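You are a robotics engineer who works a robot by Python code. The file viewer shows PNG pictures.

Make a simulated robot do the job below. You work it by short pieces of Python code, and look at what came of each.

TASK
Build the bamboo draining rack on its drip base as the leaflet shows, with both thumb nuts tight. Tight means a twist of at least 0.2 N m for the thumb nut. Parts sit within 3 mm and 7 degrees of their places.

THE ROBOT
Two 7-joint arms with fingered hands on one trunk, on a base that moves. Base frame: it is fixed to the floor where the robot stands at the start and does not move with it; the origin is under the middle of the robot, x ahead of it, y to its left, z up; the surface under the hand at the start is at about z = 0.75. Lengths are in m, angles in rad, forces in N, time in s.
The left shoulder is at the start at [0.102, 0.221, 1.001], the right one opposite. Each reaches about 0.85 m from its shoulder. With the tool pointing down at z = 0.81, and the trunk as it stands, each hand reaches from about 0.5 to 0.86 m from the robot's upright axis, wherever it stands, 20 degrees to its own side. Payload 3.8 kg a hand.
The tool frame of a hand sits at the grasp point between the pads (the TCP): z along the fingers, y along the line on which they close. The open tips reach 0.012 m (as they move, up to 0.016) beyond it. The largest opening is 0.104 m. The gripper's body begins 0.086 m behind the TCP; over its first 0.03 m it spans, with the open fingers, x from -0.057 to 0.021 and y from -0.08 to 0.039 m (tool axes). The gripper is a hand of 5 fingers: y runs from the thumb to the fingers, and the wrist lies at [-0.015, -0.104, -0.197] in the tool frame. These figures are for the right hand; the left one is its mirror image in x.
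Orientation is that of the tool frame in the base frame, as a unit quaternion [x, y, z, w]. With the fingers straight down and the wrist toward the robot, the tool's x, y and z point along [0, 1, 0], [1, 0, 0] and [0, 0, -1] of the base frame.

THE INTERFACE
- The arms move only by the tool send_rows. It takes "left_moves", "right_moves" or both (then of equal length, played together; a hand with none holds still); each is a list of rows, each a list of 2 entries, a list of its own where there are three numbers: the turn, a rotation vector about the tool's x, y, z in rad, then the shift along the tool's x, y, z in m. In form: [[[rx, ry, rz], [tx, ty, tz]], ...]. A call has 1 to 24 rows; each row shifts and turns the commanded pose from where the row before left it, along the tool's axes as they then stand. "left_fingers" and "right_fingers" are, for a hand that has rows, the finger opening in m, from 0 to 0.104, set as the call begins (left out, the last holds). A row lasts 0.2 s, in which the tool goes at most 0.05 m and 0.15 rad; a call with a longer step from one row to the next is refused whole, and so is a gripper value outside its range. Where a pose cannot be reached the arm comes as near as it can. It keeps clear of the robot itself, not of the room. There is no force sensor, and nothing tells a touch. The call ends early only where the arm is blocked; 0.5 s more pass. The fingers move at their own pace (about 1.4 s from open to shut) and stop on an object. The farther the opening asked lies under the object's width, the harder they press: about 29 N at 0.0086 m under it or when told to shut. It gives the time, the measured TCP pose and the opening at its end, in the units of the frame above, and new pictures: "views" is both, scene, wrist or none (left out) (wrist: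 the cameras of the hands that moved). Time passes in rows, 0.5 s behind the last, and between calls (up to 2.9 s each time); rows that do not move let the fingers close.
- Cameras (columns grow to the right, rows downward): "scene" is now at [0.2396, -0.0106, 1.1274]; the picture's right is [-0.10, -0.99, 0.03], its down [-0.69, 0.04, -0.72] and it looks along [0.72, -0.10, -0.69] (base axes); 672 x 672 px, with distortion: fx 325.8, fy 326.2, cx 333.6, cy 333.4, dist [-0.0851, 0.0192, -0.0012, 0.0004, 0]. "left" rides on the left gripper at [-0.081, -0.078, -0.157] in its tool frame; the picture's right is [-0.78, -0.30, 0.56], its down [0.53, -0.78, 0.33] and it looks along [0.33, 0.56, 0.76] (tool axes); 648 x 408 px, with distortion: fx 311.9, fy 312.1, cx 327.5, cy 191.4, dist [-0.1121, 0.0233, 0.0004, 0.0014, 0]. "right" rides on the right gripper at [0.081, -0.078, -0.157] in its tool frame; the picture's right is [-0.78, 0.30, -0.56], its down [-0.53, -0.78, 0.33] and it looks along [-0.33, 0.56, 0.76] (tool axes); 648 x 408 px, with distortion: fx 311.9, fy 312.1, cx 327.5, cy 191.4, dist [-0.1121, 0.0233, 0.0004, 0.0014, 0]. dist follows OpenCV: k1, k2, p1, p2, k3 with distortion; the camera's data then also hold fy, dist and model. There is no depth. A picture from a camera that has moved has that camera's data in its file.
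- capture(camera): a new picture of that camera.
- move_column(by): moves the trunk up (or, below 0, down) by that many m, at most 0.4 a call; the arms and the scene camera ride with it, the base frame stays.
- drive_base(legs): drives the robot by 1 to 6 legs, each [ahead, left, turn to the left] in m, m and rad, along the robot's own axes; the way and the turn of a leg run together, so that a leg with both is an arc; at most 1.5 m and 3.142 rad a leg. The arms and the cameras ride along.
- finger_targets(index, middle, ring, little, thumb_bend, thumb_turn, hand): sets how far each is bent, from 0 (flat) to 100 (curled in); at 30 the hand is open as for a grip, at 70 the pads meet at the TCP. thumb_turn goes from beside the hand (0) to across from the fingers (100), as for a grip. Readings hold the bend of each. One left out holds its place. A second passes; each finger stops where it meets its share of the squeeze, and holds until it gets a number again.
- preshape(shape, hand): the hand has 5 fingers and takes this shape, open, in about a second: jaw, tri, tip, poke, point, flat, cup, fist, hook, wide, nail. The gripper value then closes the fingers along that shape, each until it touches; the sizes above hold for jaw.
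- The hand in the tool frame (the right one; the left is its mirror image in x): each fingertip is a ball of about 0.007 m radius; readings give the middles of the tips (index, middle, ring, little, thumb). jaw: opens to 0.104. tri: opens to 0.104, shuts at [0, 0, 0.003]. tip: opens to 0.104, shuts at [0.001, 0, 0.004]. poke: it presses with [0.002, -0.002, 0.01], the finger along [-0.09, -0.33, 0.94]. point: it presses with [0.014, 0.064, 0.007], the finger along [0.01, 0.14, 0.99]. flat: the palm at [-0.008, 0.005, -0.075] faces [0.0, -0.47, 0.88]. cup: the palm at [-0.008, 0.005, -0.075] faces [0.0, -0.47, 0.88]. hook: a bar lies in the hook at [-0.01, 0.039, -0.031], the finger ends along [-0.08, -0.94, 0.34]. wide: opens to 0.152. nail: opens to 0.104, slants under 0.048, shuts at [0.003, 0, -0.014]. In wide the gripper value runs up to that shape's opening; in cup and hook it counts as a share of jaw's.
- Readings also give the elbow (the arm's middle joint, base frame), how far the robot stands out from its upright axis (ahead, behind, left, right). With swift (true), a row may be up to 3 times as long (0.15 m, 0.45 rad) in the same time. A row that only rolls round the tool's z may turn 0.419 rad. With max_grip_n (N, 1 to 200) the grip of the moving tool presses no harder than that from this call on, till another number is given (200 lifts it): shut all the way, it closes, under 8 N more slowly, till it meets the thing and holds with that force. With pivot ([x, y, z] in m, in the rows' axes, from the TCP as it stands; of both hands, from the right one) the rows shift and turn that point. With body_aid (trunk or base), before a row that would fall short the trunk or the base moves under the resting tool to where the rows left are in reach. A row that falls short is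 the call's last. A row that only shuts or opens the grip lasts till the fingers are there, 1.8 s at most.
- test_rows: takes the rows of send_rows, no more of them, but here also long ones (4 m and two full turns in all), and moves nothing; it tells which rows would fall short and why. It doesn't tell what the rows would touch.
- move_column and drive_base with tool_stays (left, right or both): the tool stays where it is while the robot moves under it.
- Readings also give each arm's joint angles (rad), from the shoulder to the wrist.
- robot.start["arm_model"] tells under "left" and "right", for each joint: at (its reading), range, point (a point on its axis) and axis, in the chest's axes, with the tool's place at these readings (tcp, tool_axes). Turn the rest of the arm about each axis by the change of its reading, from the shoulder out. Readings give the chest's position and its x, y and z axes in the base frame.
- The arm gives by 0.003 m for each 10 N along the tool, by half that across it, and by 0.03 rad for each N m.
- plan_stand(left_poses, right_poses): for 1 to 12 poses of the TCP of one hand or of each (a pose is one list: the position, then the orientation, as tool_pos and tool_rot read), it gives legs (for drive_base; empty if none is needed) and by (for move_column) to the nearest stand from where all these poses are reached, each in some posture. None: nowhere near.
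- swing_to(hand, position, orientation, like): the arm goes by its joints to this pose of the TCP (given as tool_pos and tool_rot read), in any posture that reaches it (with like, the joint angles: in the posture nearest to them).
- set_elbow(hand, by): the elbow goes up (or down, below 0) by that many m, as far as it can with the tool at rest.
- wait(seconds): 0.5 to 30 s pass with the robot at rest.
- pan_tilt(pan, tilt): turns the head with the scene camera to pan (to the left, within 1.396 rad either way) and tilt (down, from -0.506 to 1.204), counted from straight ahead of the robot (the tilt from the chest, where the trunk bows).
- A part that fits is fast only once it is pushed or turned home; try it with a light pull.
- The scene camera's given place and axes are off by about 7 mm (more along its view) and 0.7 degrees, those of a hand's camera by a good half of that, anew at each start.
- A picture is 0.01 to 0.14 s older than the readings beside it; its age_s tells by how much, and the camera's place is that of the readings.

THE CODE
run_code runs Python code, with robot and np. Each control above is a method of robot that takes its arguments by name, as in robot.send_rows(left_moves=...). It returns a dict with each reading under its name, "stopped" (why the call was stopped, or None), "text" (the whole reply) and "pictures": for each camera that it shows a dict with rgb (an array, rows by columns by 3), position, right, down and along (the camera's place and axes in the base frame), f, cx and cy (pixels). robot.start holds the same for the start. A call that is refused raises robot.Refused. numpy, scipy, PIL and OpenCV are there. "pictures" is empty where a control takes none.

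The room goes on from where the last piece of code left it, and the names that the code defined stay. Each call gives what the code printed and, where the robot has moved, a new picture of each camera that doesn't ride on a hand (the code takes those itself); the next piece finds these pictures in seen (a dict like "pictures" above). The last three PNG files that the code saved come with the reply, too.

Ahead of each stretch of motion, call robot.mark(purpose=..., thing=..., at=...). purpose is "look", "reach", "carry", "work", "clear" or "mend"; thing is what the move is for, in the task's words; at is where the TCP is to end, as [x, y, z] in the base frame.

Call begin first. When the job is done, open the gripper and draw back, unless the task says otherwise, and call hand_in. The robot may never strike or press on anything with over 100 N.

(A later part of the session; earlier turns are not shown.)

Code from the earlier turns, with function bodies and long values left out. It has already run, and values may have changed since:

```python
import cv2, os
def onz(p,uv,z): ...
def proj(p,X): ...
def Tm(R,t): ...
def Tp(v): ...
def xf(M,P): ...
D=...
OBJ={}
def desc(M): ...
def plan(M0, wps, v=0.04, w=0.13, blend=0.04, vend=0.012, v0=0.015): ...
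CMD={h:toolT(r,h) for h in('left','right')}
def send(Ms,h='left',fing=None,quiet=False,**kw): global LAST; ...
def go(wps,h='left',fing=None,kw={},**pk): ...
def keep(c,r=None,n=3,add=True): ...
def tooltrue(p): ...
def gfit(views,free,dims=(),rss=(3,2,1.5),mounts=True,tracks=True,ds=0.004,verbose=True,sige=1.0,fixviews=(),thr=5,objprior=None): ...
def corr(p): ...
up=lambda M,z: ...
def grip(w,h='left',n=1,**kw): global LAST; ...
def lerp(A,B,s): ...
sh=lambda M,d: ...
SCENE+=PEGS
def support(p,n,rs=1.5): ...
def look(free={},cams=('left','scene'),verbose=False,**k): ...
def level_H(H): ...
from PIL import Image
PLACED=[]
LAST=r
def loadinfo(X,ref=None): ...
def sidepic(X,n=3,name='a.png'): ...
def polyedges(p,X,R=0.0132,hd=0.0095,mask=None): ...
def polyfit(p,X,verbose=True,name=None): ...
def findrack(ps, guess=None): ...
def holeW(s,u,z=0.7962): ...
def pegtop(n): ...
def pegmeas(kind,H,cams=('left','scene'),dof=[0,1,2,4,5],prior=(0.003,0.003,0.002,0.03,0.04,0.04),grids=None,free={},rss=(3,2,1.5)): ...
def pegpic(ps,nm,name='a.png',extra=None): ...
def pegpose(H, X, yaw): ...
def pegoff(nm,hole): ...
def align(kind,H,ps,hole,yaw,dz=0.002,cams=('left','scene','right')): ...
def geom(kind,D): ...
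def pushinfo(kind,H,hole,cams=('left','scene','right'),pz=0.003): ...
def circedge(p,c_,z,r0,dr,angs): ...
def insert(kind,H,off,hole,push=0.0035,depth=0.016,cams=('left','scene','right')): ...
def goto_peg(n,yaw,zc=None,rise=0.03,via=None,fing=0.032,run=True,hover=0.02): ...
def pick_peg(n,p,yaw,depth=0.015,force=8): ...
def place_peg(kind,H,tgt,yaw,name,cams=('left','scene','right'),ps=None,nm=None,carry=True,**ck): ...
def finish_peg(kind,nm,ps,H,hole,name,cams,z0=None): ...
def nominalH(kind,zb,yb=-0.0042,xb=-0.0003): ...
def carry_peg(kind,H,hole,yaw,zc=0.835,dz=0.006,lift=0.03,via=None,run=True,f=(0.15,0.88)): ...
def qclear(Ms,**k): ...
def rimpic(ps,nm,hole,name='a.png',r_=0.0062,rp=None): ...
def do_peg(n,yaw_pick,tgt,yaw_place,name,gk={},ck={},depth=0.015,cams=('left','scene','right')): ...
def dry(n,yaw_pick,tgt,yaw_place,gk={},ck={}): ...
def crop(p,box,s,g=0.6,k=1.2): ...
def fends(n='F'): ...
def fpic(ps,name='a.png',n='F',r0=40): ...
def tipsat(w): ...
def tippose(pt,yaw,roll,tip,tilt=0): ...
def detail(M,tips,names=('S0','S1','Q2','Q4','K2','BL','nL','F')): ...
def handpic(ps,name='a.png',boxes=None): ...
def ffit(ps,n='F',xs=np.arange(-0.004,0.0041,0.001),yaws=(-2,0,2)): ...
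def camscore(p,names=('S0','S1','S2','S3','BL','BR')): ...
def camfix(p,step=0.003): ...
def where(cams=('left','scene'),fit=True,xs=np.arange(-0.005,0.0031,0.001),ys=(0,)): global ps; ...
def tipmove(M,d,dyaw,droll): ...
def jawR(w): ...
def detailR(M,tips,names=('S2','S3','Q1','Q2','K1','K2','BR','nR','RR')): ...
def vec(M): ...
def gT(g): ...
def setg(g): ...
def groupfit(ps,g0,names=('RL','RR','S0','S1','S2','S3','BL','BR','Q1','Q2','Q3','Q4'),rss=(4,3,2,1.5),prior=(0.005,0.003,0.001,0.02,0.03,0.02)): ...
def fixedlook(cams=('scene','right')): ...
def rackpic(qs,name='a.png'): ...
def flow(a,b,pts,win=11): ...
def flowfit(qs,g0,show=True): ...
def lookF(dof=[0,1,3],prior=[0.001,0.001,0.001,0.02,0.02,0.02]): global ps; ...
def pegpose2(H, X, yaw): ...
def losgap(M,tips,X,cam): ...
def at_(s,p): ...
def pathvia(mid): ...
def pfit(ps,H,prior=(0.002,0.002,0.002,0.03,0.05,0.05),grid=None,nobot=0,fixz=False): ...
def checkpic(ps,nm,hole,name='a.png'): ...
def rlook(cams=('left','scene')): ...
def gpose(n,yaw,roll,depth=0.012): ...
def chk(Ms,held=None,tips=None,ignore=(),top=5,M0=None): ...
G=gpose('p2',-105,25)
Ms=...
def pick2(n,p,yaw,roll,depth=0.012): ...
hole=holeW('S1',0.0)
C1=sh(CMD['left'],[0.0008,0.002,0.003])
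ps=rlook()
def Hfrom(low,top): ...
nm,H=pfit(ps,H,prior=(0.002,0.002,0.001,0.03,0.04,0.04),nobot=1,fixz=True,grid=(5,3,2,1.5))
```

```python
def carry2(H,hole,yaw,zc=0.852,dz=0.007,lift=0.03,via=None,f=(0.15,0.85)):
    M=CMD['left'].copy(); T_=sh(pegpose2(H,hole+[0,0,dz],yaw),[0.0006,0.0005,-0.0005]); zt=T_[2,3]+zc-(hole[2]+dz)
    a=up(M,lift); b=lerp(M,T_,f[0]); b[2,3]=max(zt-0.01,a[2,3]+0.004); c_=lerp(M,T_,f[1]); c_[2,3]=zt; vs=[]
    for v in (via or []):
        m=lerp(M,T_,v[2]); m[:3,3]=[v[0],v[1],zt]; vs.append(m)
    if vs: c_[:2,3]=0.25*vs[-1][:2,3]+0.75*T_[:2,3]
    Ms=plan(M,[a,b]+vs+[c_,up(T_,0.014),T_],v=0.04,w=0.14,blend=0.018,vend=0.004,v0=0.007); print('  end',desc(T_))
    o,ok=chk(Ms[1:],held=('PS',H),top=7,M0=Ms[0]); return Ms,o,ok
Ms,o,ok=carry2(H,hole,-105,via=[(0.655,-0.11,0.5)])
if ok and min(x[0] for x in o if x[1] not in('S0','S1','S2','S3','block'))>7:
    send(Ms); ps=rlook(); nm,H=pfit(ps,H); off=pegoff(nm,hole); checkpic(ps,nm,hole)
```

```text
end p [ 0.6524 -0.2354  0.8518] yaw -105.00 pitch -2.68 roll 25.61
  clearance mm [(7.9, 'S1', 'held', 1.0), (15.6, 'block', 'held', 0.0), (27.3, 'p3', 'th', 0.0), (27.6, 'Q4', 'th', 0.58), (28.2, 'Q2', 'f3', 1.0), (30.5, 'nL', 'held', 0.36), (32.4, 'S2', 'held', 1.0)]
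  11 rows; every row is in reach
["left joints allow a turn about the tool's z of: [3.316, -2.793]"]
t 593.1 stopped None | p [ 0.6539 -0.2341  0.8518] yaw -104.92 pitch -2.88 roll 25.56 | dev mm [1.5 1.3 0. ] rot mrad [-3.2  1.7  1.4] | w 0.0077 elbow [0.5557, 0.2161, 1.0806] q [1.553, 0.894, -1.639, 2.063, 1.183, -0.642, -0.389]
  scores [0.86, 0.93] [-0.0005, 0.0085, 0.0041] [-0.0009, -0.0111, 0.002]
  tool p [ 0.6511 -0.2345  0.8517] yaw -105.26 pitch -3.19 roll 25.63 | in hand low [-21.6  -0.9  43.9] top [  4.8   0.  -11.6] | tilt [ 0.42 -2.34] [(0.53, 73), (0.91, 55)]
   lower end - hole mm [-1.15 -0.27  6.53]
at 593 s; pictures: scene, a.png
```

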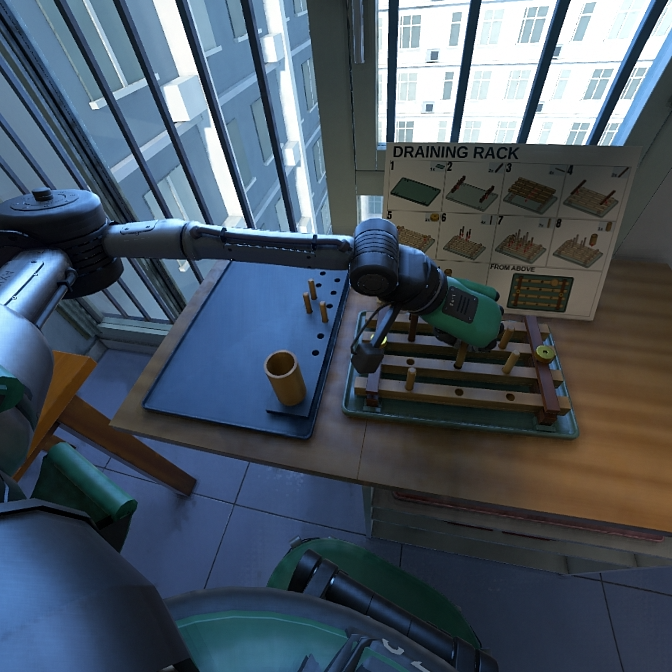

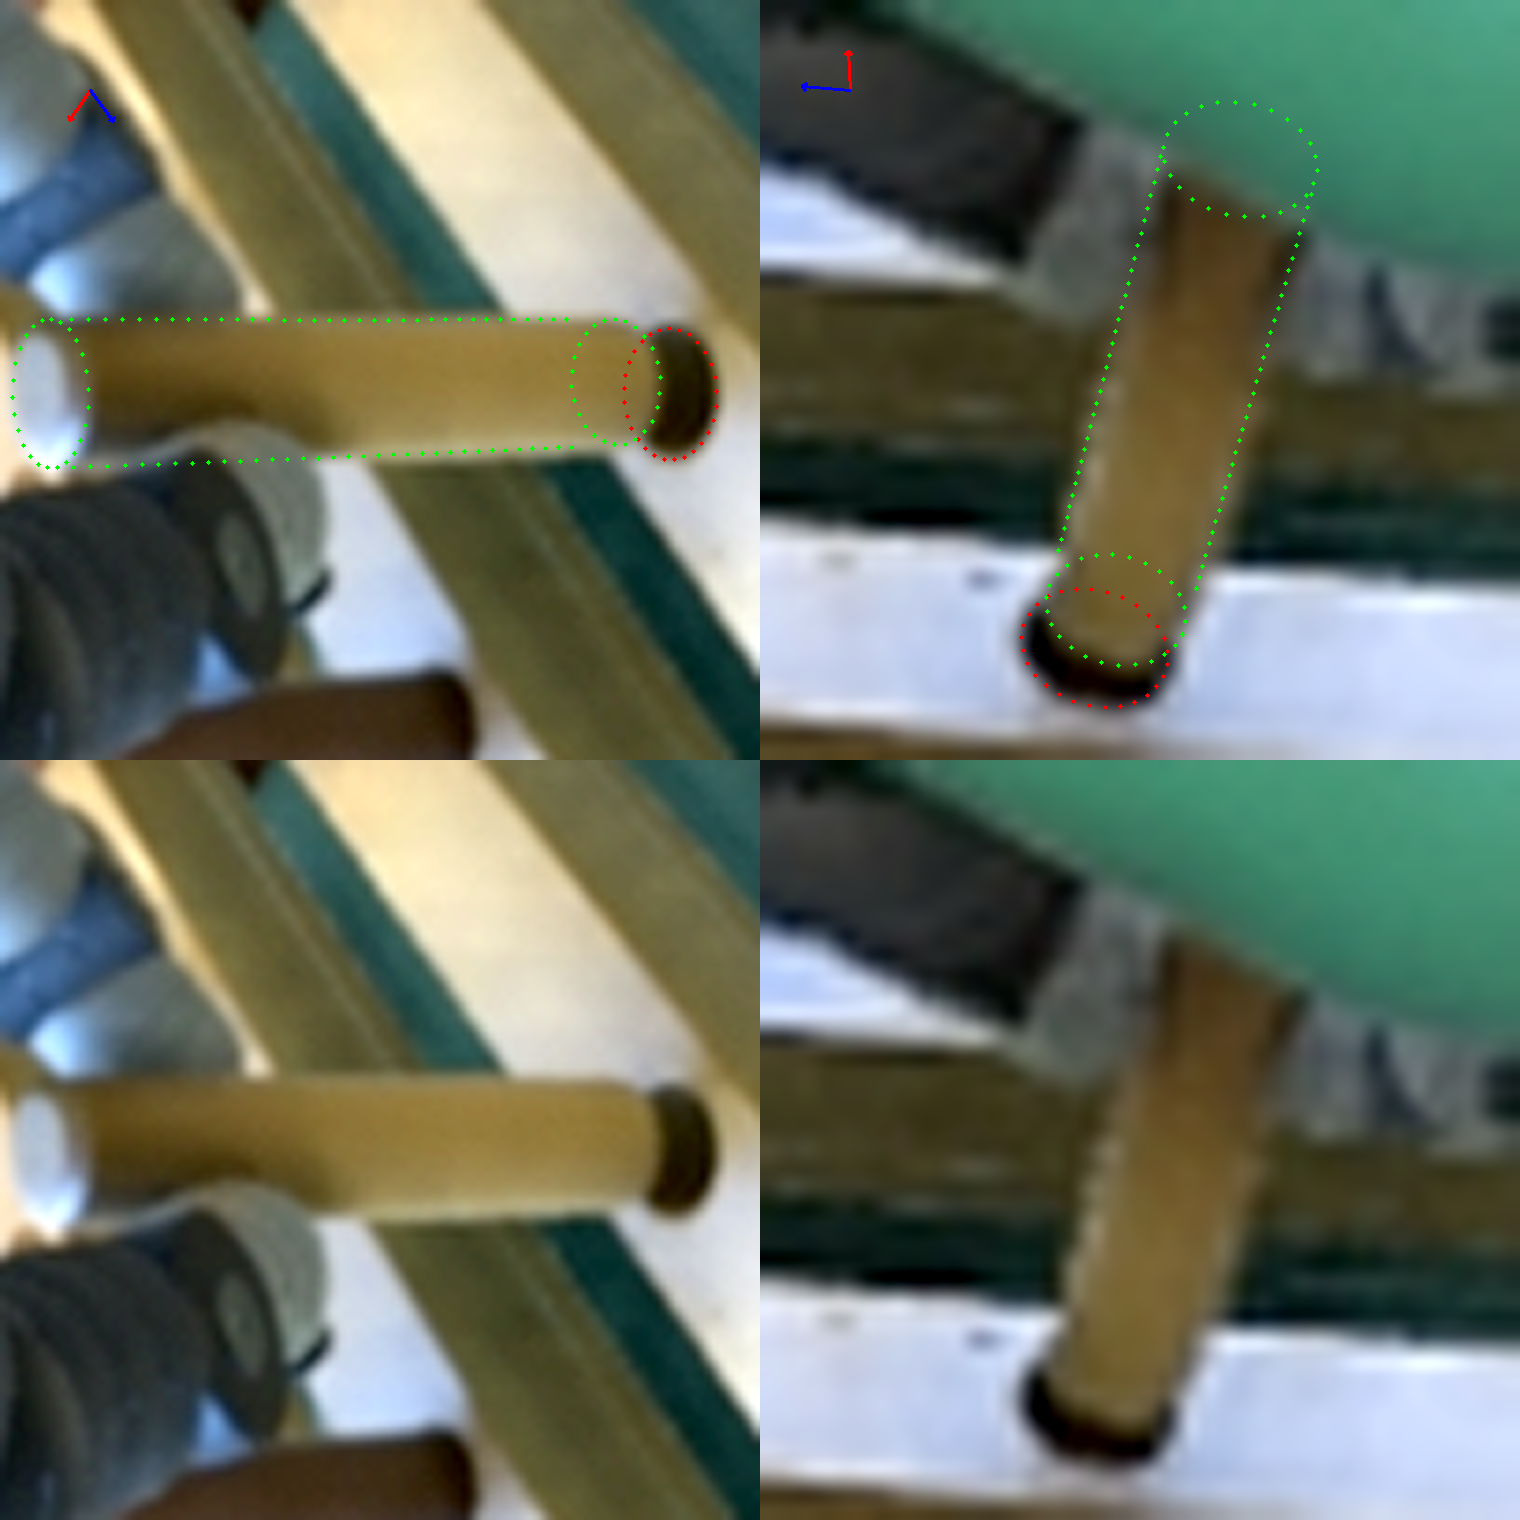

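```python
def enter(dx,dy,dz):
    global ps,nm,H,off
    C1=sh(CMD['left'],[dx,dy,-0.003]); C2=up(C1,dz+0.003); n=max(2,int(np.ceil(abs(dz+0.003)/0.003)))
    send([C1]+[lerp(C1,C2,(i+1)/n) for i in range(n)],quiet=True)
    ps=rlook(); nm,H=pfit(ps,H,nobot=1,fixz=True); off=pegoff(nm,hole); checkpic(ps,nm,hole)
enter(0.0005,-0.0002,-0.0115)
```

```text
["left joints allow a turn about the tool's z of: [3.316, -2.793]"]
  scores [0.81, 0.95] [-0.0005, 0.0085, 0.0041] [-0.0009, -0.0111, 0.002]
  tool p [ 0.6522 -0.2357  0.8401] yaw -105.26 pitch -3.18 roll 25.62 | in hand low [-21.9  -1.3  43.8] top [  5.2   0.1 -11.4] | tilt [ 1.   -1.66] [(0.55, 58), (0.92, 38)]
   lower end - hole mm [-0.09 -0.88 -5.06]
at 594 s; pictures: scene, a.png
```

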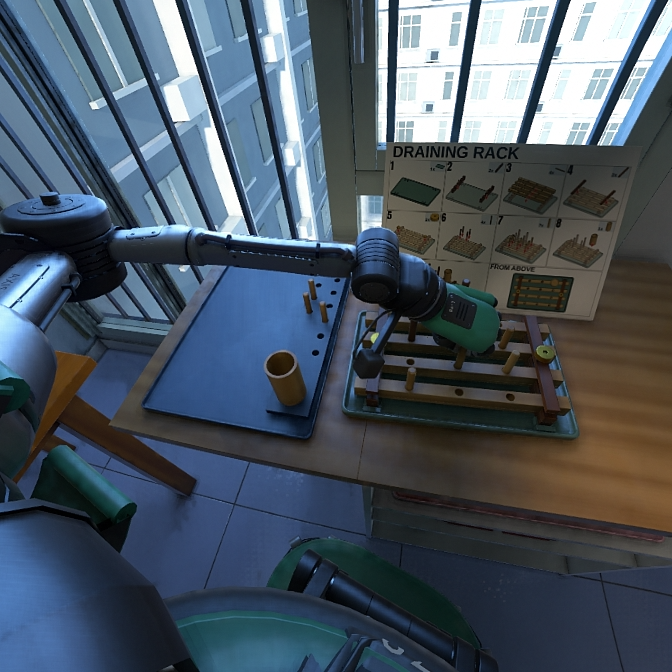

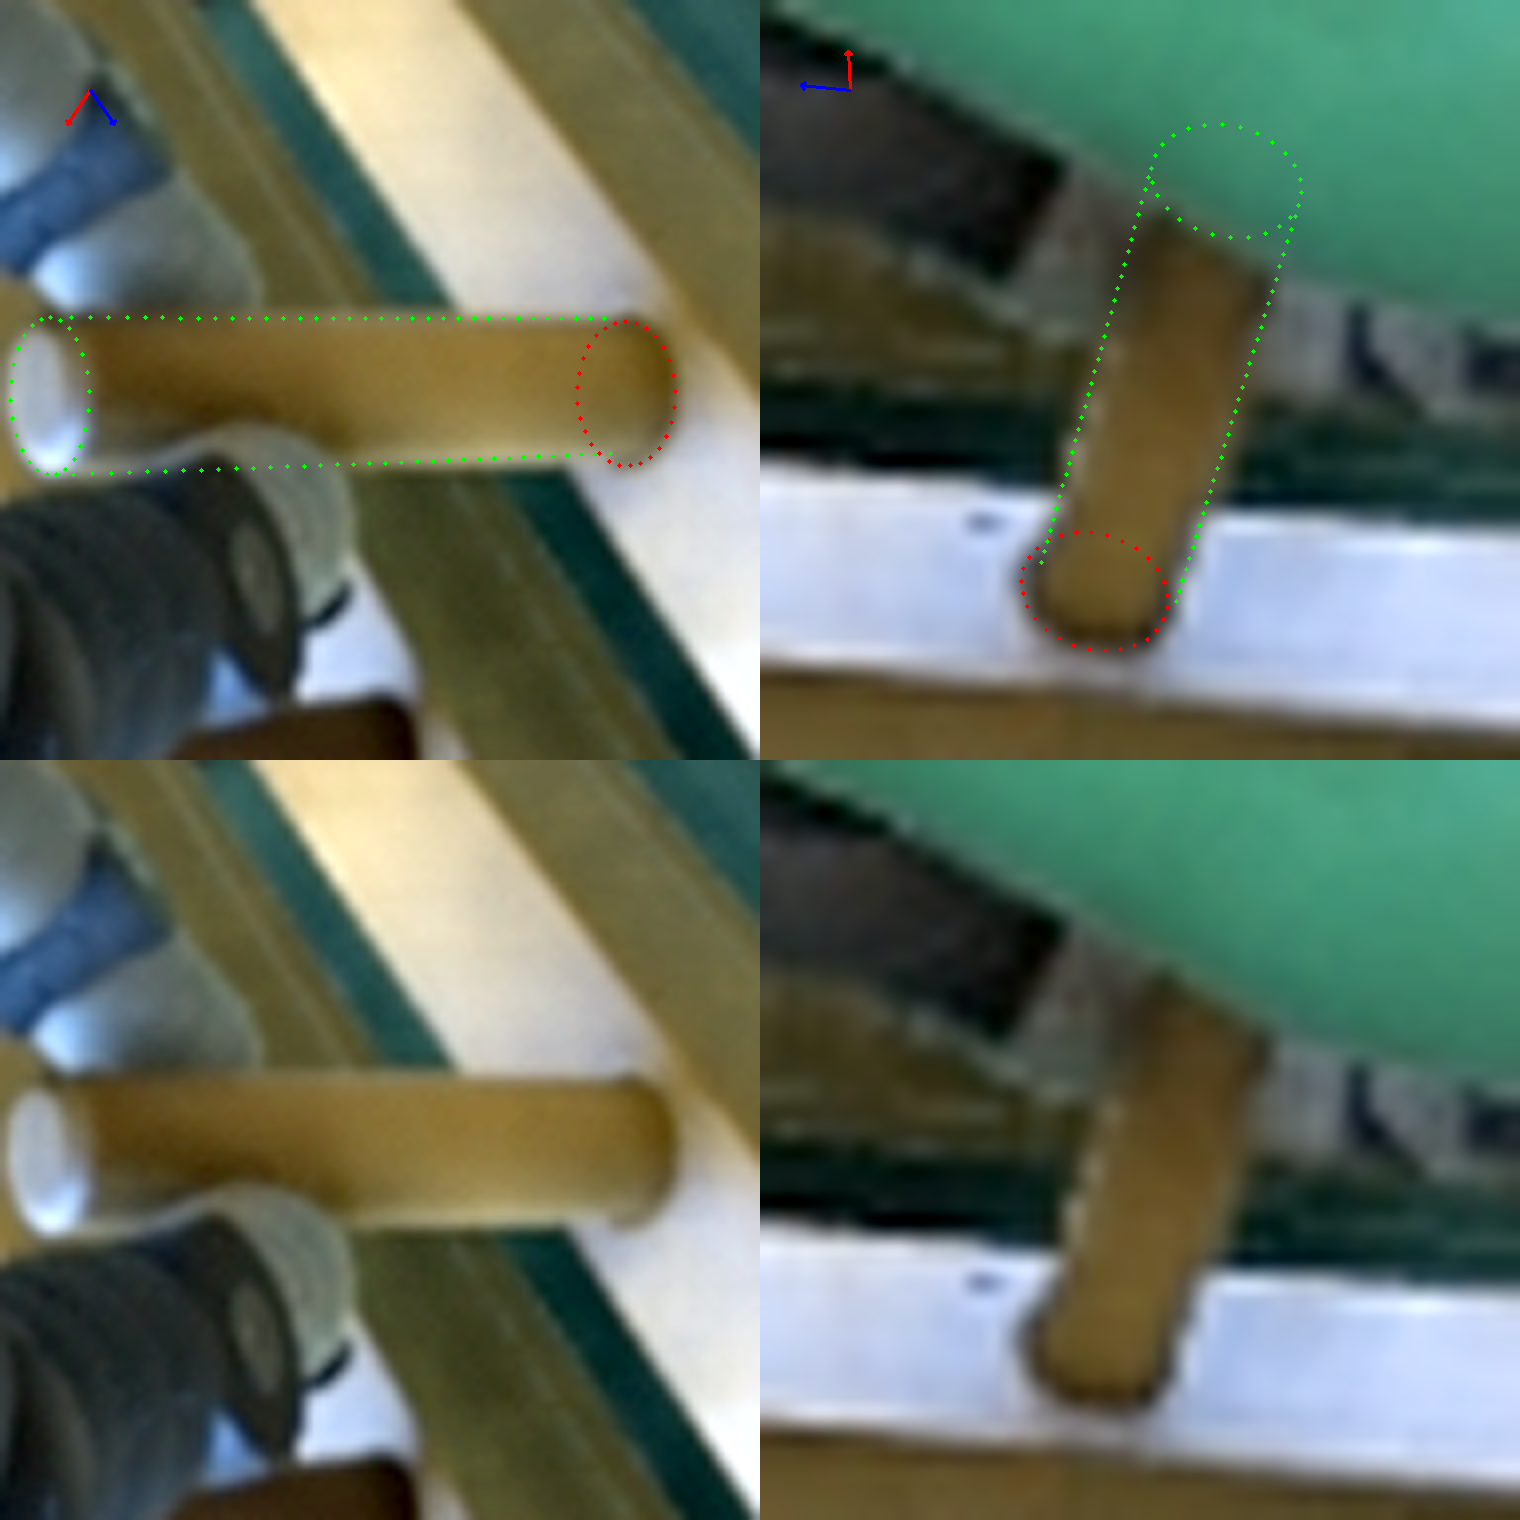

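```python
def seat(name,dx=None,dy=None):
    global ps
    W=Tp(OBJ[nm][1]); g=W[:3,3]+W[:3,2]*0.049; dxy=np.clip(hole[:2]-g[:2],-0.003,0.003)*0.7
    if dx is not None: dxy=np.array([dx,dy])
    C3=sh(CMD['left'],[dxy[0],dxy[1],0.7811-W[2,3]]); print('  move mm',np.round((C3[:3,3]-CMD['left'][:3,3])*1000,1))
    go(C3,v=0.005,vend=0.002,v0=0.003,kw=dict(quiet=True)); print('  ',LAST['left_fingertips'][0],LAST['left_fingertips'][4])
    robot.mark(purpose='clear',thing='short peg',at=[float(v) for v in CMD['left'][:3,3]])
    grip(0.032,n=1)
    OBJ[name]=['PS',np.array([hole[0],hole[1],0.7804,0,0,0.])]; SCENE.append(name); PLACED.append(name); D['nobot']=1
    ps=look({name:[0,1,2,4,5]},objprior=[0.001,0.001,0.003,0.02,0.05,0.05]); print('   top',np.round(pegtop(name),4)); pegpic(ps,name)
seat('K4')
```

```text
move mm [ -0.5  -0.3 -10. ]
["left joints allow a turn about the tool's z of: [3.316, -2.793]"]
   [-0.0005, 0.0085, 0.0041] [-0.0005, -0.011, 0.0033]
t 597.1 stopped None | p [ 0.6524 -0.2363  0.8305] yaw -105.03 pitch -2.86 roll 25.56 | dev mm [ 0.  -0.4  0.3] rot mrad [-2.7  1.6 -0.5] | w 0.0334 elbow [0.5565, 0.2118, 1.0696] q [1.51, 0.878, -1.653, 2.039, 1.127, -0.613, -0.379]
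[[0.0005, 0.0232, 0.0045], [0.0076, -0.0038, -0.0482], [0.0255, -0.0072, -0.0562], [0.0359, -0.0083, -0.0625], [0.0003, -0.0243, 0.003]]
  tool true p [ 0.651  -0.2365  0.8311] yaw -105.24 pitch -2.86 roll 25.60
   K4 [ 0.651  -0.2361  0.7795] [ 0.   -0.59 -0.67] support [(0.44, 82), (0.88, 33)]
   top [ 0.6504 -0.2354  0.841 ]
at 597 s; pictures: scene, a.png
```

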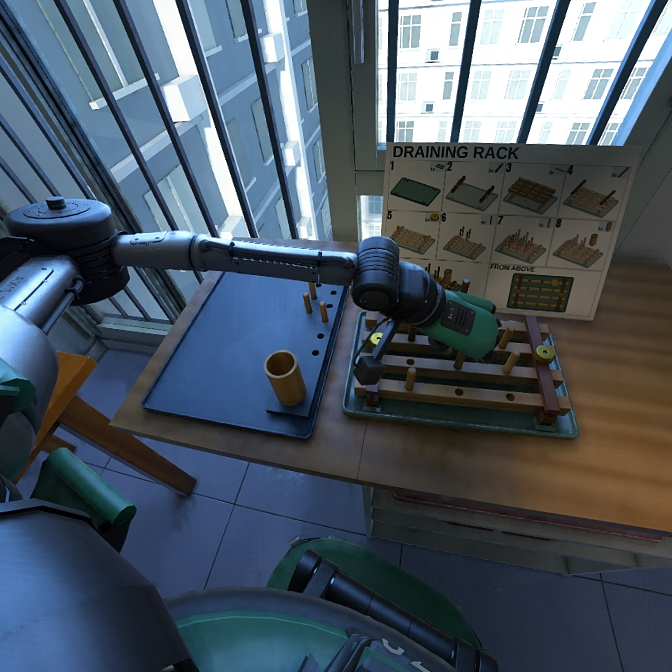

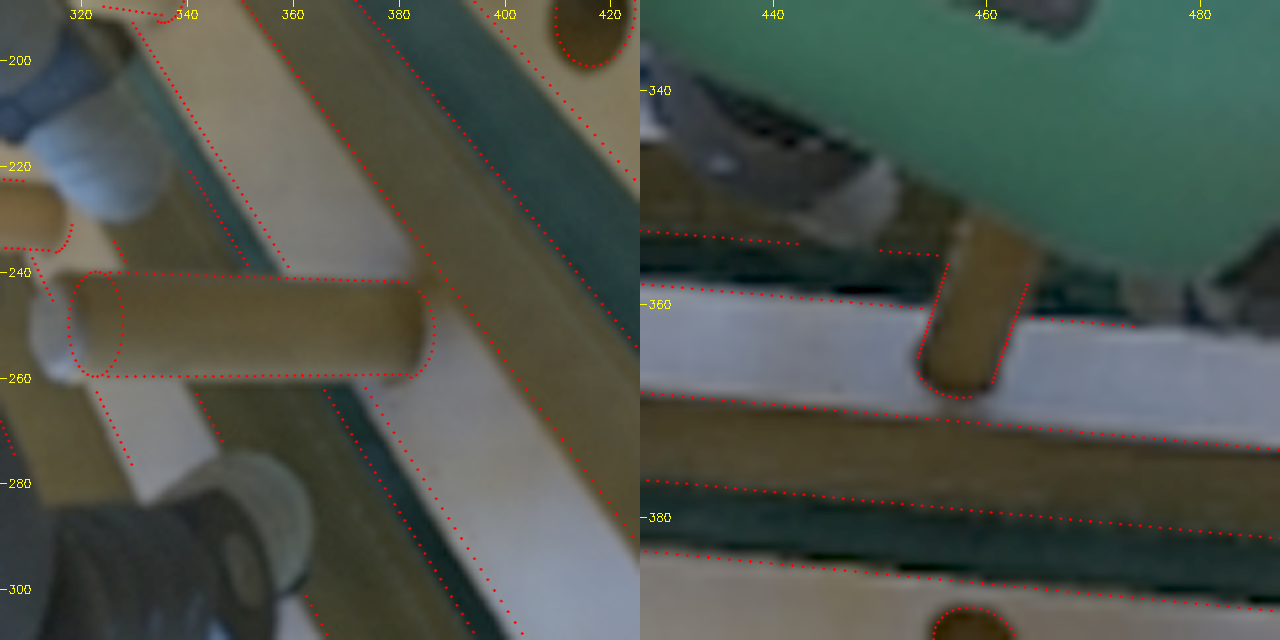

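```python
OBJ['K4'][1]=np.array([hole[0],hole[1],0.7815,0,0,0.])
def goto2(n,yaw,roll,via,rise=0.025,back=(0,0),run=True):
    G=gpose(n,yaw,roll); Hov=up(G,0.03); M=CMD['left']; vs=[]
    for v in via:
        m=lerp(M,Hov,v[3]); m[:3,3]=v[:3]; vs.append(m)
    Ms=plan(M,[sh(M,[back[0],back[1],rise])]+vs+[up(Hov,0.008),Hov],v=0.042,w=0.14,blend=0.018,vend=0.007,v0=0.01)
    o,ok=chk(Ms); qc=qclear([Hov,G],ignore=(n,),top=2); print('  pick',[(float(a),b,c) for a,b,c,d in qc[:2]])
    if not ok or o[0][0]<5 or not run: return None
    robot.mark(purpose='reach',thing='short peg',at=[float(v) for v in G[:3,3]])
    send(Ms); D['nobot']=0; ps=rlook()
    gfit(ps,{n:[0,1,4,5]},mounts=False,tracks=False,ds=0.002,thr=3,verbose=False,objprior=[0.001,0.001,0.001,0.02,0.02,0.02])
    print(desc(tooltrue(ps[0])),pegtop(n),np.degrees(OBJ[n][1][3:]),[support(p,n) for p in ps]); pegpic(ps,n); return ps
ps=goto2('p3',-75,25,[(0.645,-0.19,0.872,0.1),(0.655,-0.10,0.875,0.4),(0.725,-0.015,0.858,0.9)])
```

```text
clearance mm [(6.0, 'K4', 'f0', 0.15), (17.4, 'p3', 'f0', 1.0), (21.3, 'Q2', 'f3', 0.0), (22.0, 'p4', 'th', 1.0), (23.3, 'S1', 'th', 0.0)]
  11 rows; every row is in reach
  pick [(16.2, 'p4', 'th'), (29.1, 'block', 'f0')]
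["left joints allow a turn about the tool's z of: [3.316, -2.793]"]
t 599.8 stopped None | p [0.7541 0.0087 0.8361] yaw -75.11 pitch -0.26 roll 25.12 | dev mm [2.2 1.8 0.2] rot mrad [-3.8 -3.3 -1.9] | w 0.0334 elbow [0.4444, 0.331, 1.1066] q [1.482, 1.442, -1.616, 2.054, 1.229, -0.569, -0.419]
  scores [0.77, 0.95] [0.0005, 0.0232, 0.0045] [0.0003, -0.0243, 0.003]
p [0.7514 0.0085 0.8362] yaw -75.28 pitch -0.15 roll 25.03 [0.7517 0.0071 0.8167] [0.     0.3911 0.057 ] [(0.69, 90), (0.91, 90)]
at 600 s; pictures: scene, a.png
```

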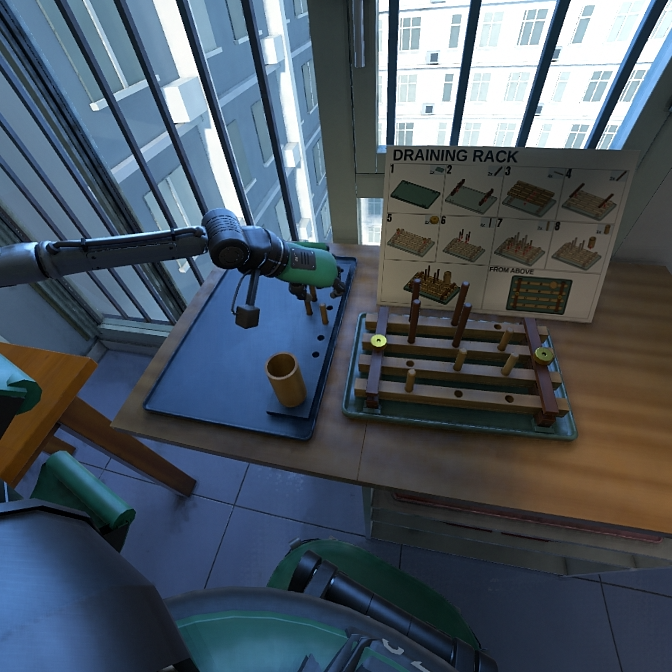

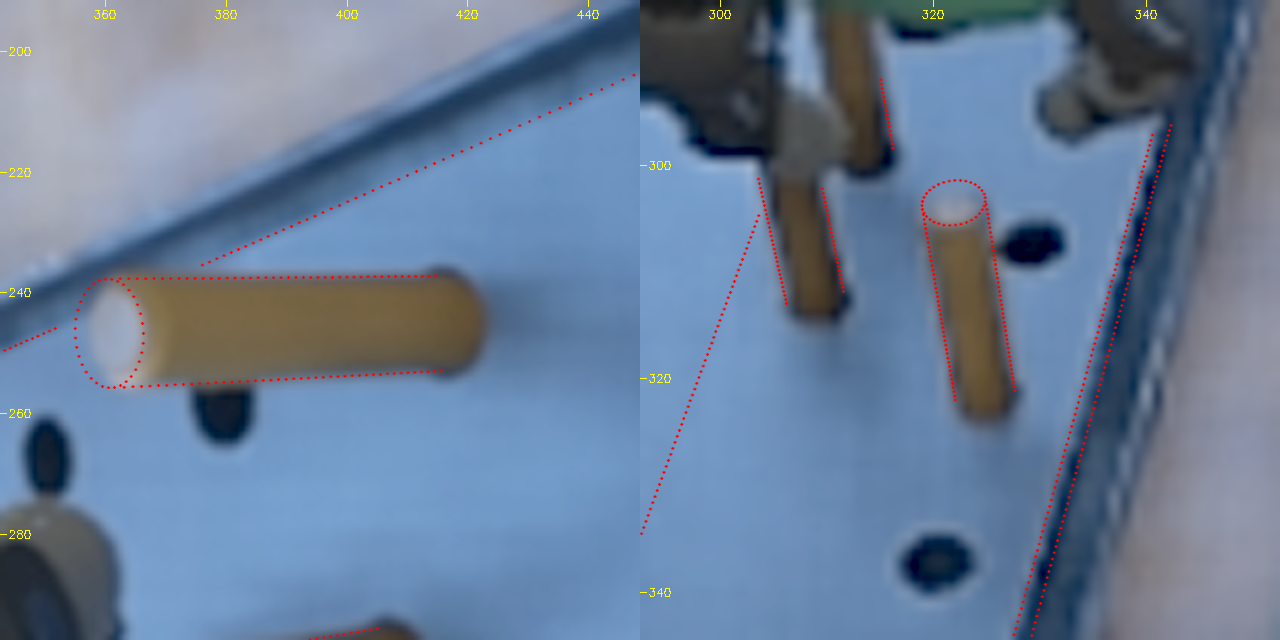

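```python
psH=ps
def rackview(names,s=6):
    qs=[keep(c,add=False,n=6) for c in('scene','right')]
    for q in qs: q['objs']=list(SCENE)
    gfit(qs,{},mounts=False,tracks=False,ds=0.002,thr=3,verbose=False,rss=(5,4,3,2,1.5)); ims=[]; th=np.linspace(0,2*np.pi,16)
    for q in qs:
        row=[]
        for n in names:
            b=OBJ[n][1][:3]; ztop=0.7804+D[OBJ[n][0]]; uv=proj(q,np.array([[b[0],b[1],0.7962],[b[0],b[1],ztop]])); c_=uv.mean(0); r=int(np.abs(uv-c_).max()+9); x0,y0=int(c_[0]-r),int(c_[1]-r); S=380; sc=S/(2*r)
            if x0<0 or y0<0 or x0+2*r>q['rgb'].shape[1] or y0+2*r>q['rgb'].shape[0]: row.append(np.zeros((S,S,3),np.uint8)); continue
            c=q['rgb'][y0:y0+2*r,x0:x0+2*r].astype(float); im=cv2.resize((255*(c/np.percentile(c,99.5)).clip(0,1)**0.7).astype(np.uint8),(S,S),interpolation=cv2.INTER_CUBIC)
            for z,col,rr in[(0.7962,(255,0,0),0.006),(ztop,(0,255,0),0.0055)]:
                for u in proj(q,np.c_[b[0]+rr*np.cos(th),b[1]+rr*np.sin(th),z+0*th]): cv2.circle(im,(int((u[0]-x0+0.5)*sc),int((u[1]-y0+0.5)*sc)),2,col,-1)
            cv2.putText(im,n,(5,20),0,0.7,(255,255,0),2); row.append(im)
        ims.append(np.hstack(row))
    Image.fromarray(np.vstack(ims)).save('a.png'); return qs
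qs=rackview(['K1','K2','K3','K4'])
```

```text
at 600 s; pictures: a.png
```

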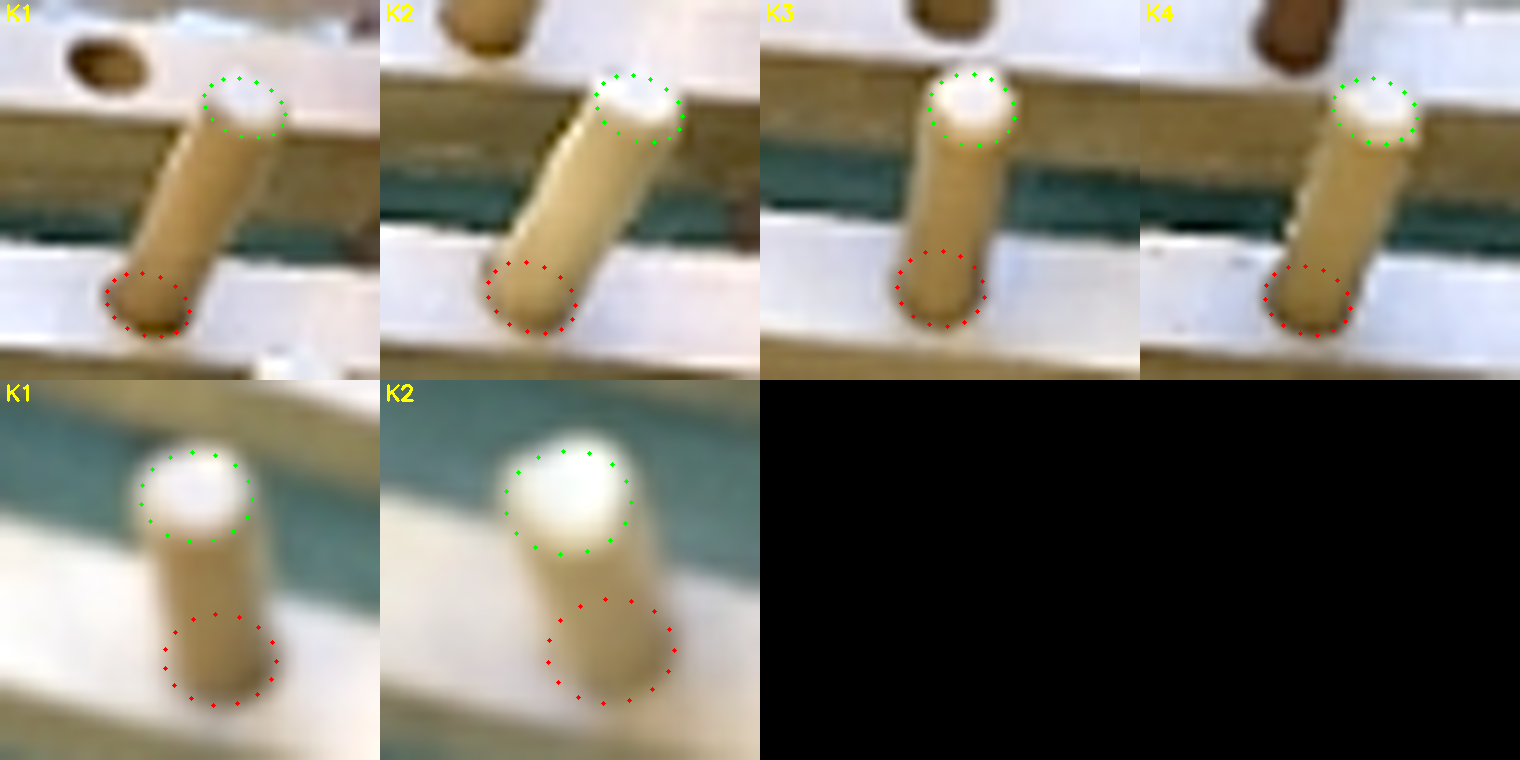

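```python
def pick3(n,yaw,roll,d=(0.0006,0.0002,0.0003),depth=0.012):
    G=sh(gpose(n,yaw,roll,depth),d)
    go(G,v=0.016,vend=0.004,v0=0.007,kw=dict(quiet=True)); grip(0.0,max_grip_n=8); SCENE.remove(n)
    D['nobot']=1; ps=rlook(); H=np.linalg.inv(tooltrue(ps[0]))@Tp(OBJ[n][1]); print('  prior in-hand',np.round(H[:3,3]*1000,1))
    nm,H=pfit(ps,H,prior=(0.002,0.002,0.001,0.03,0.04,0.04),nobot=1,fixz=True,grid=(5,3,2,1.5)); pegpic(ps,nm); return nm,ps,H
nm,ps,H=pick3('p3',-75,25)
```

```text
["left joints allow a turn about the tool's z of: [3.316, 0.0]"]
t 602.4 stopped None | p [0.7534 0.0066 0.8058] yaw -75.11 pitch -0.26 roll 25.12 | dev mm [ 0.8  0.  -0.4] rot mrad [-3.8 -3.3 -1.9] | w 0.0 elbow [0.4516, 0.3202, 1.1002] q [1.426, 1.407, -1.639, 2.016, 1.15, -0.504, -0.377]
[[-0.0016, 0.006, 0.0048], [0.0076, -0.0038, -0.0482], [0.0247, -0.0063, -0.0542], [0.0359, -0.0083, -0.0625], [0.0, -0.0068, 0.0022]]
  scores [0.79, 0.95] [-0.0016, 0.006, 0.0048] [0.0, -0.0068, 0.0022]
  prior in-hand [-21.6  -0.9  45.7]
  tool p [0.7517 0.0066 0.8057] yaw -75.28 pitch -0.24 roll 25.04 | in hand low [-24.   -2.1  44.5] top [  0.3   3.6 -11.7] | tilt [-0.32  5.36] [(0.8, 51), (0.81, 42)]
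at 602 s; pictures: scene, a.png
```

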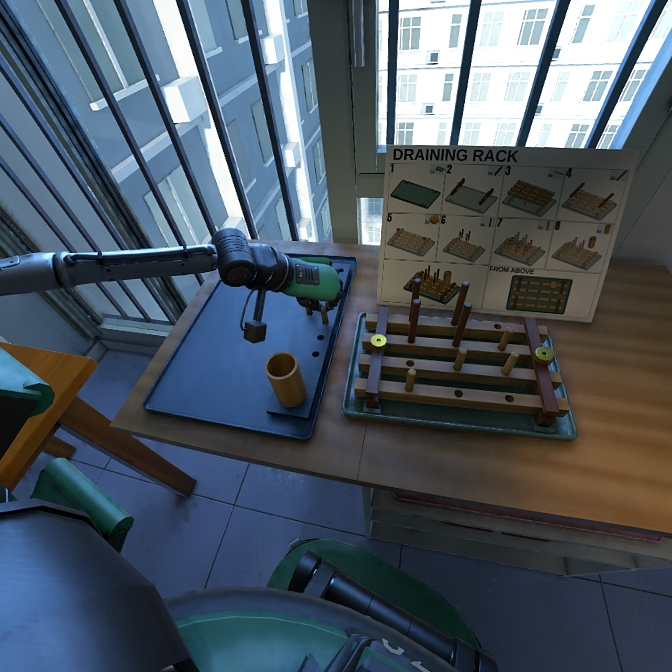

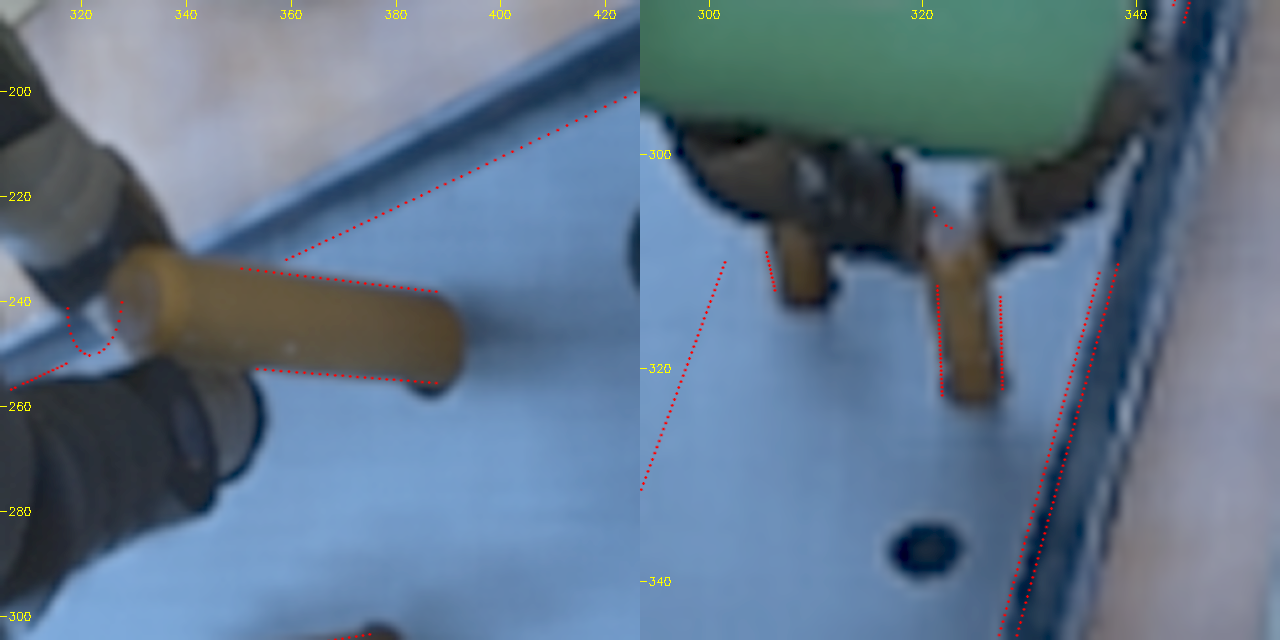

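```python
robot.mark(purpose='mend',thing='short peg',at=[float(v) for v in CMD['left'][:3,3]])
grip(0.032,n=1); SCENE.append('p3'); D['nobot']=1
ps=rlook()
gfit(ps,{'p3':[0,1,4,5]},mounts=False,tracks=False,ds=0.002,thr=3,verbose=False,rss=(5,3,2,1.5),objprior=[0.001,0.001,0.001,0.02,0.05,0.05])
print(desc(tooltrue(ps[0])),OBJ['p3'][1][:3],pegtop('p3'),np.degrees(OBJ['p3'][1][3:]),[support(p,'p3') for p in ps]); pegpic(ps,'p3')
```

```text
t 603.9 stopped None | p [0.7532 0.0066 0.8056] yaw -75.11 pitch -0.26 roll 25.12 | dev mm [ 0.6  0.  -0.6] rot mrad [-3.8 -3.3 -1.9] | w 0.0341 elbow [0.4516, 0.3202, 1.1002] q [1.426, 1.407, -1.639, 2.016, 1.15, -0.504, -0.377]
[[0.0001, 0.0233, 0.0041], [0.0082, -0.0044, -0.0465], [0.0247, -0.0063, -0.0542], [0.037, -0.0084, -0.0629], [0.0003, -0.0249, 0.0025]]
  scores [0.79, 0.95] [0.0001, 0.0233, 0.0041] [0.0003, -0.0249, 0.0025]
p [0.7516 0.0065 0.8055] yaw -75.25 pitch -0.23 roll 25.06 [0.7502 0.0063 0.7552] [0.7444 0.008  0.8164] [ 0.     -5.3821 -1.5666] [(0.67, 89), (0.95, 85)]
at 604 s; pictures: scene, a.png
```

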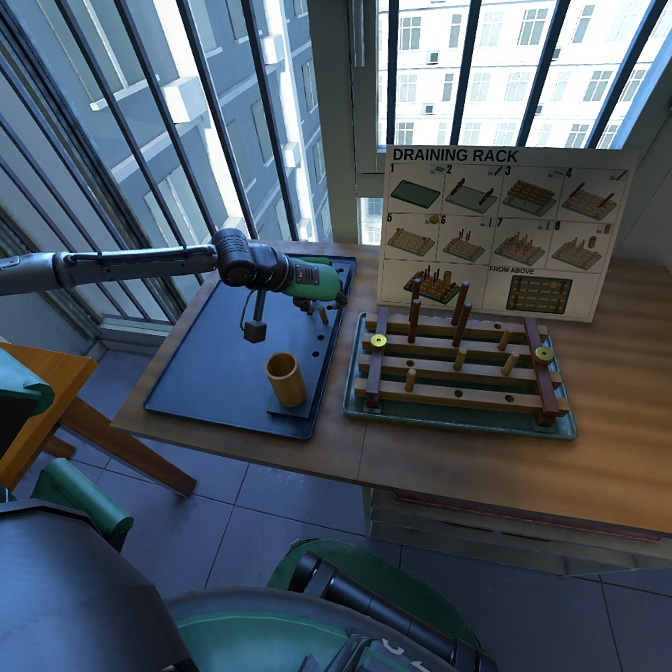

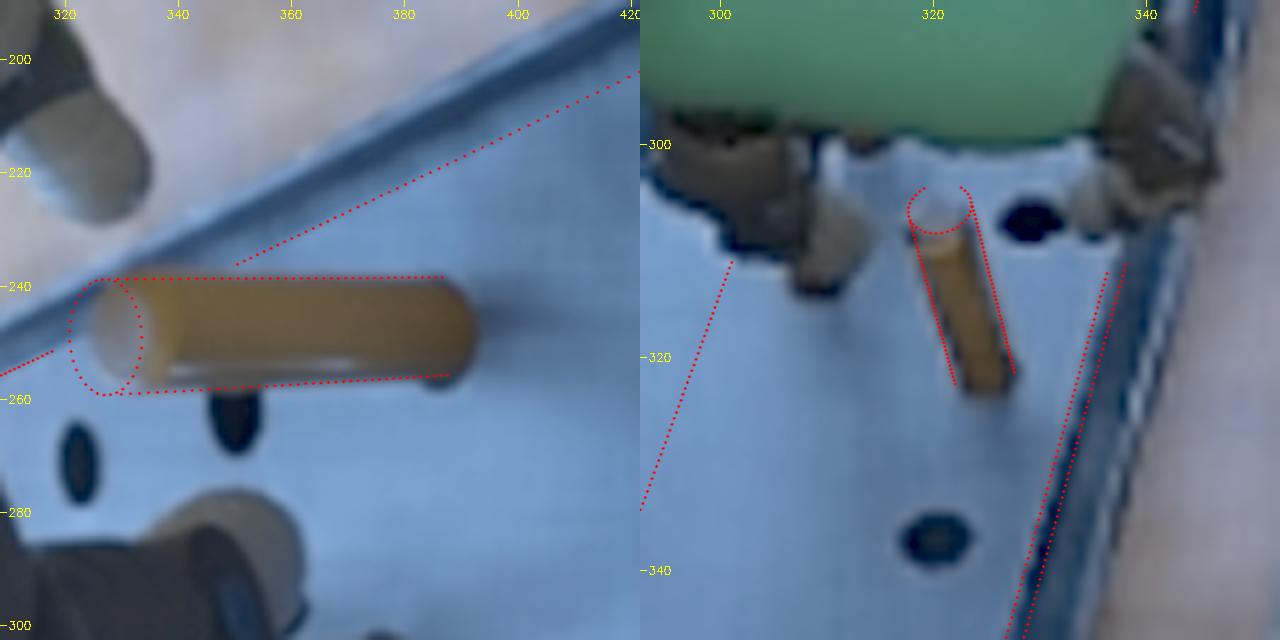

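```python
def zoom(p,c,r=40,S=760,marks=()):
    x0,y0=int(c[0]-r),int(c[1]-r); s=S/(2*r); c_=p['rgb'][y0:y0+2*r,x0:x0+2*r].astype(float); lo,hi=np.percentile(c_,0.5),np.percentile(c_,99.5)
    im=cv2.resize((255*((c_-lo)/(hi-lo)).clip(0,1)**0.9).astype(np.uint8),(S,S),interpolation=cv2.INTER_CUBIC)
    st=10 if r>20 else 5
    for u in range((x0//st+1)*st,x0+2*r,st): X=int((u-x0+0.5)*s); cv2.line(im,(X,0),(X,8),(255,255,0),1); cv2.putText(im,str(u),(X-14,22),0,0.45,(255,255,0),1)
    for v in range((y0//st+1)*st,y0+2*r,st): Y=int((v-y0+0.5)*s); cv2.line(im,(0,Y),(8,Y),(255,255,0),1); cv2.putText(im,str(v),(10,Y+5),0,0.45,(255,255,0),1)
    for Q,col in marks:
        for u in proj(p,Q): cv2.circle(im,(int((u[0]-x0+0.5)*s),int((u[1]-y0+0.5)*s)),2,col,-1)
    return im
Mt=tooltrue(ps[0]); Mi=np.linalg.inv(Mt)
for p,tp,ft in[(ps[0],(331.8,248.3),(386.5,248)),(ps[1],(320.3,307.0),(325,321.3))]:
    for z in (0.815,0.816,0.817):
        T=onz(p,np.array(tp),z) ; print(p['cam'],z,np.round(T,4),np.round(xf(Mi,np.ravel(T))*1000,1))
    print('  foot',np.round(onz(p,np.array(ft),0.767),4),np.round(onz(p,np.array(ft),0.769),4))
print(OBJ['block'],[ (k,D[k]) for k in D if k[0] in 'bk'])
Image.fromarray(np.hstack([zoom(ps[0],(358,248),42),zoom(ps[1],(322,312),18)])).save('a.png')
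```

```text
left 0.815 [0.7405 0.0086 0.815 ] [ -5.2  -4.8 -12.9]
left 0.816 [0.7391 0.009  0.816 ] [ -5.9  -5.5 -14.4]
left 0.817 [0.7377 0.0094 0.817 ] [ -6.6  -6.3 -15.8]
  foot [0.7479 0.0075 0.767 ] [0.7459 0.008  0.769 ]
scene 0.815 [0.7424 0.0082 0.815 ] [ -3.6  -3.9 -12.2]
scene 0.816 [0.7415 0.0078 0.816 ] [ -4.1  -3.8 -13.5]
scene 0.817 [0.7405 0.0075 0.817 ] [ -4.6  -3.7 -14.8]
  foot [0.7498 0.0062 0.767 ] [0.7481 0.0056 0.769 ]
['block', array([ 0.7426,  0.0259,  0.7544, -0.0167,  0.    ,  0.    ])] [('bL', 0.184), ('bW', 0.018), ('bH', 0.0083), ('bR', 0.0031), ('kY', np.float64(0.12987819231419515)), ('kX', np.float64(0.09862146130848014)), ('kW', np.float64(0.01915491565800044)), ('kT', np.float64(0.004372613009369793)), ('kL', np.float64(0.013138579931215805)), ('kH', np.float64(0.008030350349292037)), ('kE', np.float64(0.0078695857395738))]
at 604 s; pictures: a.png
```

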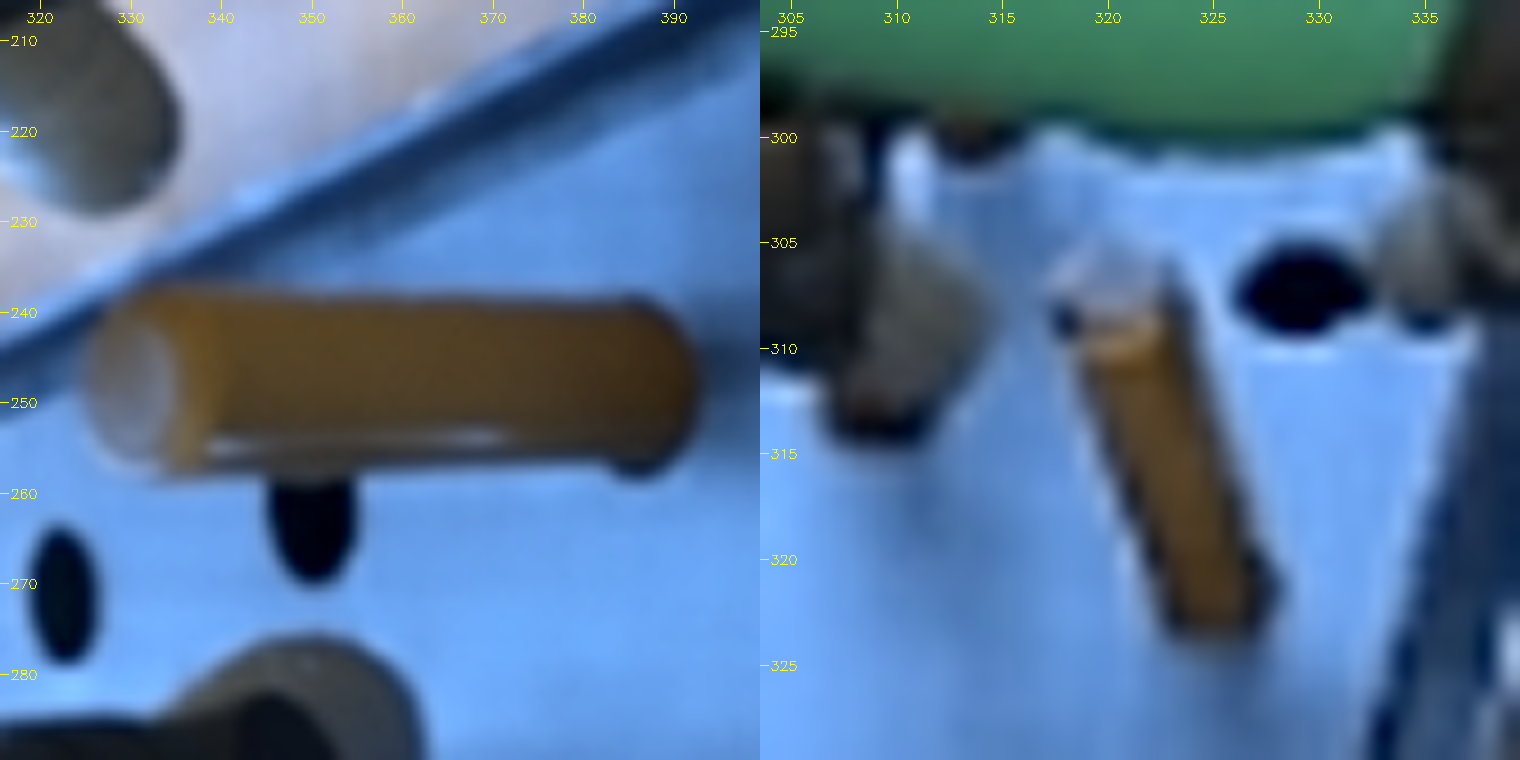

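```python
go(sh(CMD['left'],[-0.0096,0.0002,0.0]),v=0.006,vend=0.003,v0=0.004)
ps=rlook(); Mt=tooltrue(ps[0]); print(desc(Mt))
top=np.array([0.7413,0.008,0.816]); ft=np.array([0.7505,0.007,0.765]); a=(top-ft)/np.linalg.norm(top-ft)
OBJ['p3'][1]=np.array([*(top-a*D['PS']),0,np.arctan2(a[0],a[2]),-np.arcsin(a[1])])
Mi=np.linalg.inv(Mt); t_=xf(Mi,top); f_=xf(Mi,ft); s=(0.0035-t_[2])/(f_[2]-t_[2]); print('axis at tips',np.round((t_+s*(f_-t_))*1000,1),'top',np.round(t_*1000,1))
th=np.linspace(0,2*np.pi,20); W=Tp(OBJ['p3'][1]); ring=xf(W,np.c_[0.004*np.cos(th),0.004*np.sin(th),D['PS']+0*th])
tipsW=xf(Mt,np.array([LAST['left_fingertips'][0],LAST['left_fingertips'][4]])); line=np.linspace(tipsW[0],tipsW[1],20); axl=np.linspace(top,ft,20)
Image.fromarray(np.hstack([zoom(ps[0],(345,248),50,marks=[(ring,(255,0,0)),(line,(0,255,0)),(axl,(255,0,0))]),zoom(ps[1],(322,312),18,marks=[(ring,(255,0,0)),(line,(0,255,0)),(axl,(255,0,0))])])).save('a.png')
```

```text
["left joints allow a turn about the tool's z of: [3.491, 0.0]"]
t 604.8 stopped None | p [0.7439 0.0059 0.8055] yaw -75.11 pitch -0.26 roll 25.12 | dev mm [ 0.9 -0.9 -0.7] rot mrad [-3.8 -3.3 -1.9] | w 0.0336 elbow [0.4477, 0.3245, 1.0994] q [1.415, 1.429, -1.637, 2.053, 1.112, -0.504, -0.34]
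  scores [0.81, 0.96] [-0.0005, 0.0239, 0.0043] [0.0003, -0.0249, 0.0025]
p [0.7432 0.0061 0.8055] yaw -75.51 pitch -0.07 roll 24.86
axis at tips [-0.5 -1.5  3.5] top [  3.2  -2.3 -10.1]
at 605 s; pictures: scene, a.png
```

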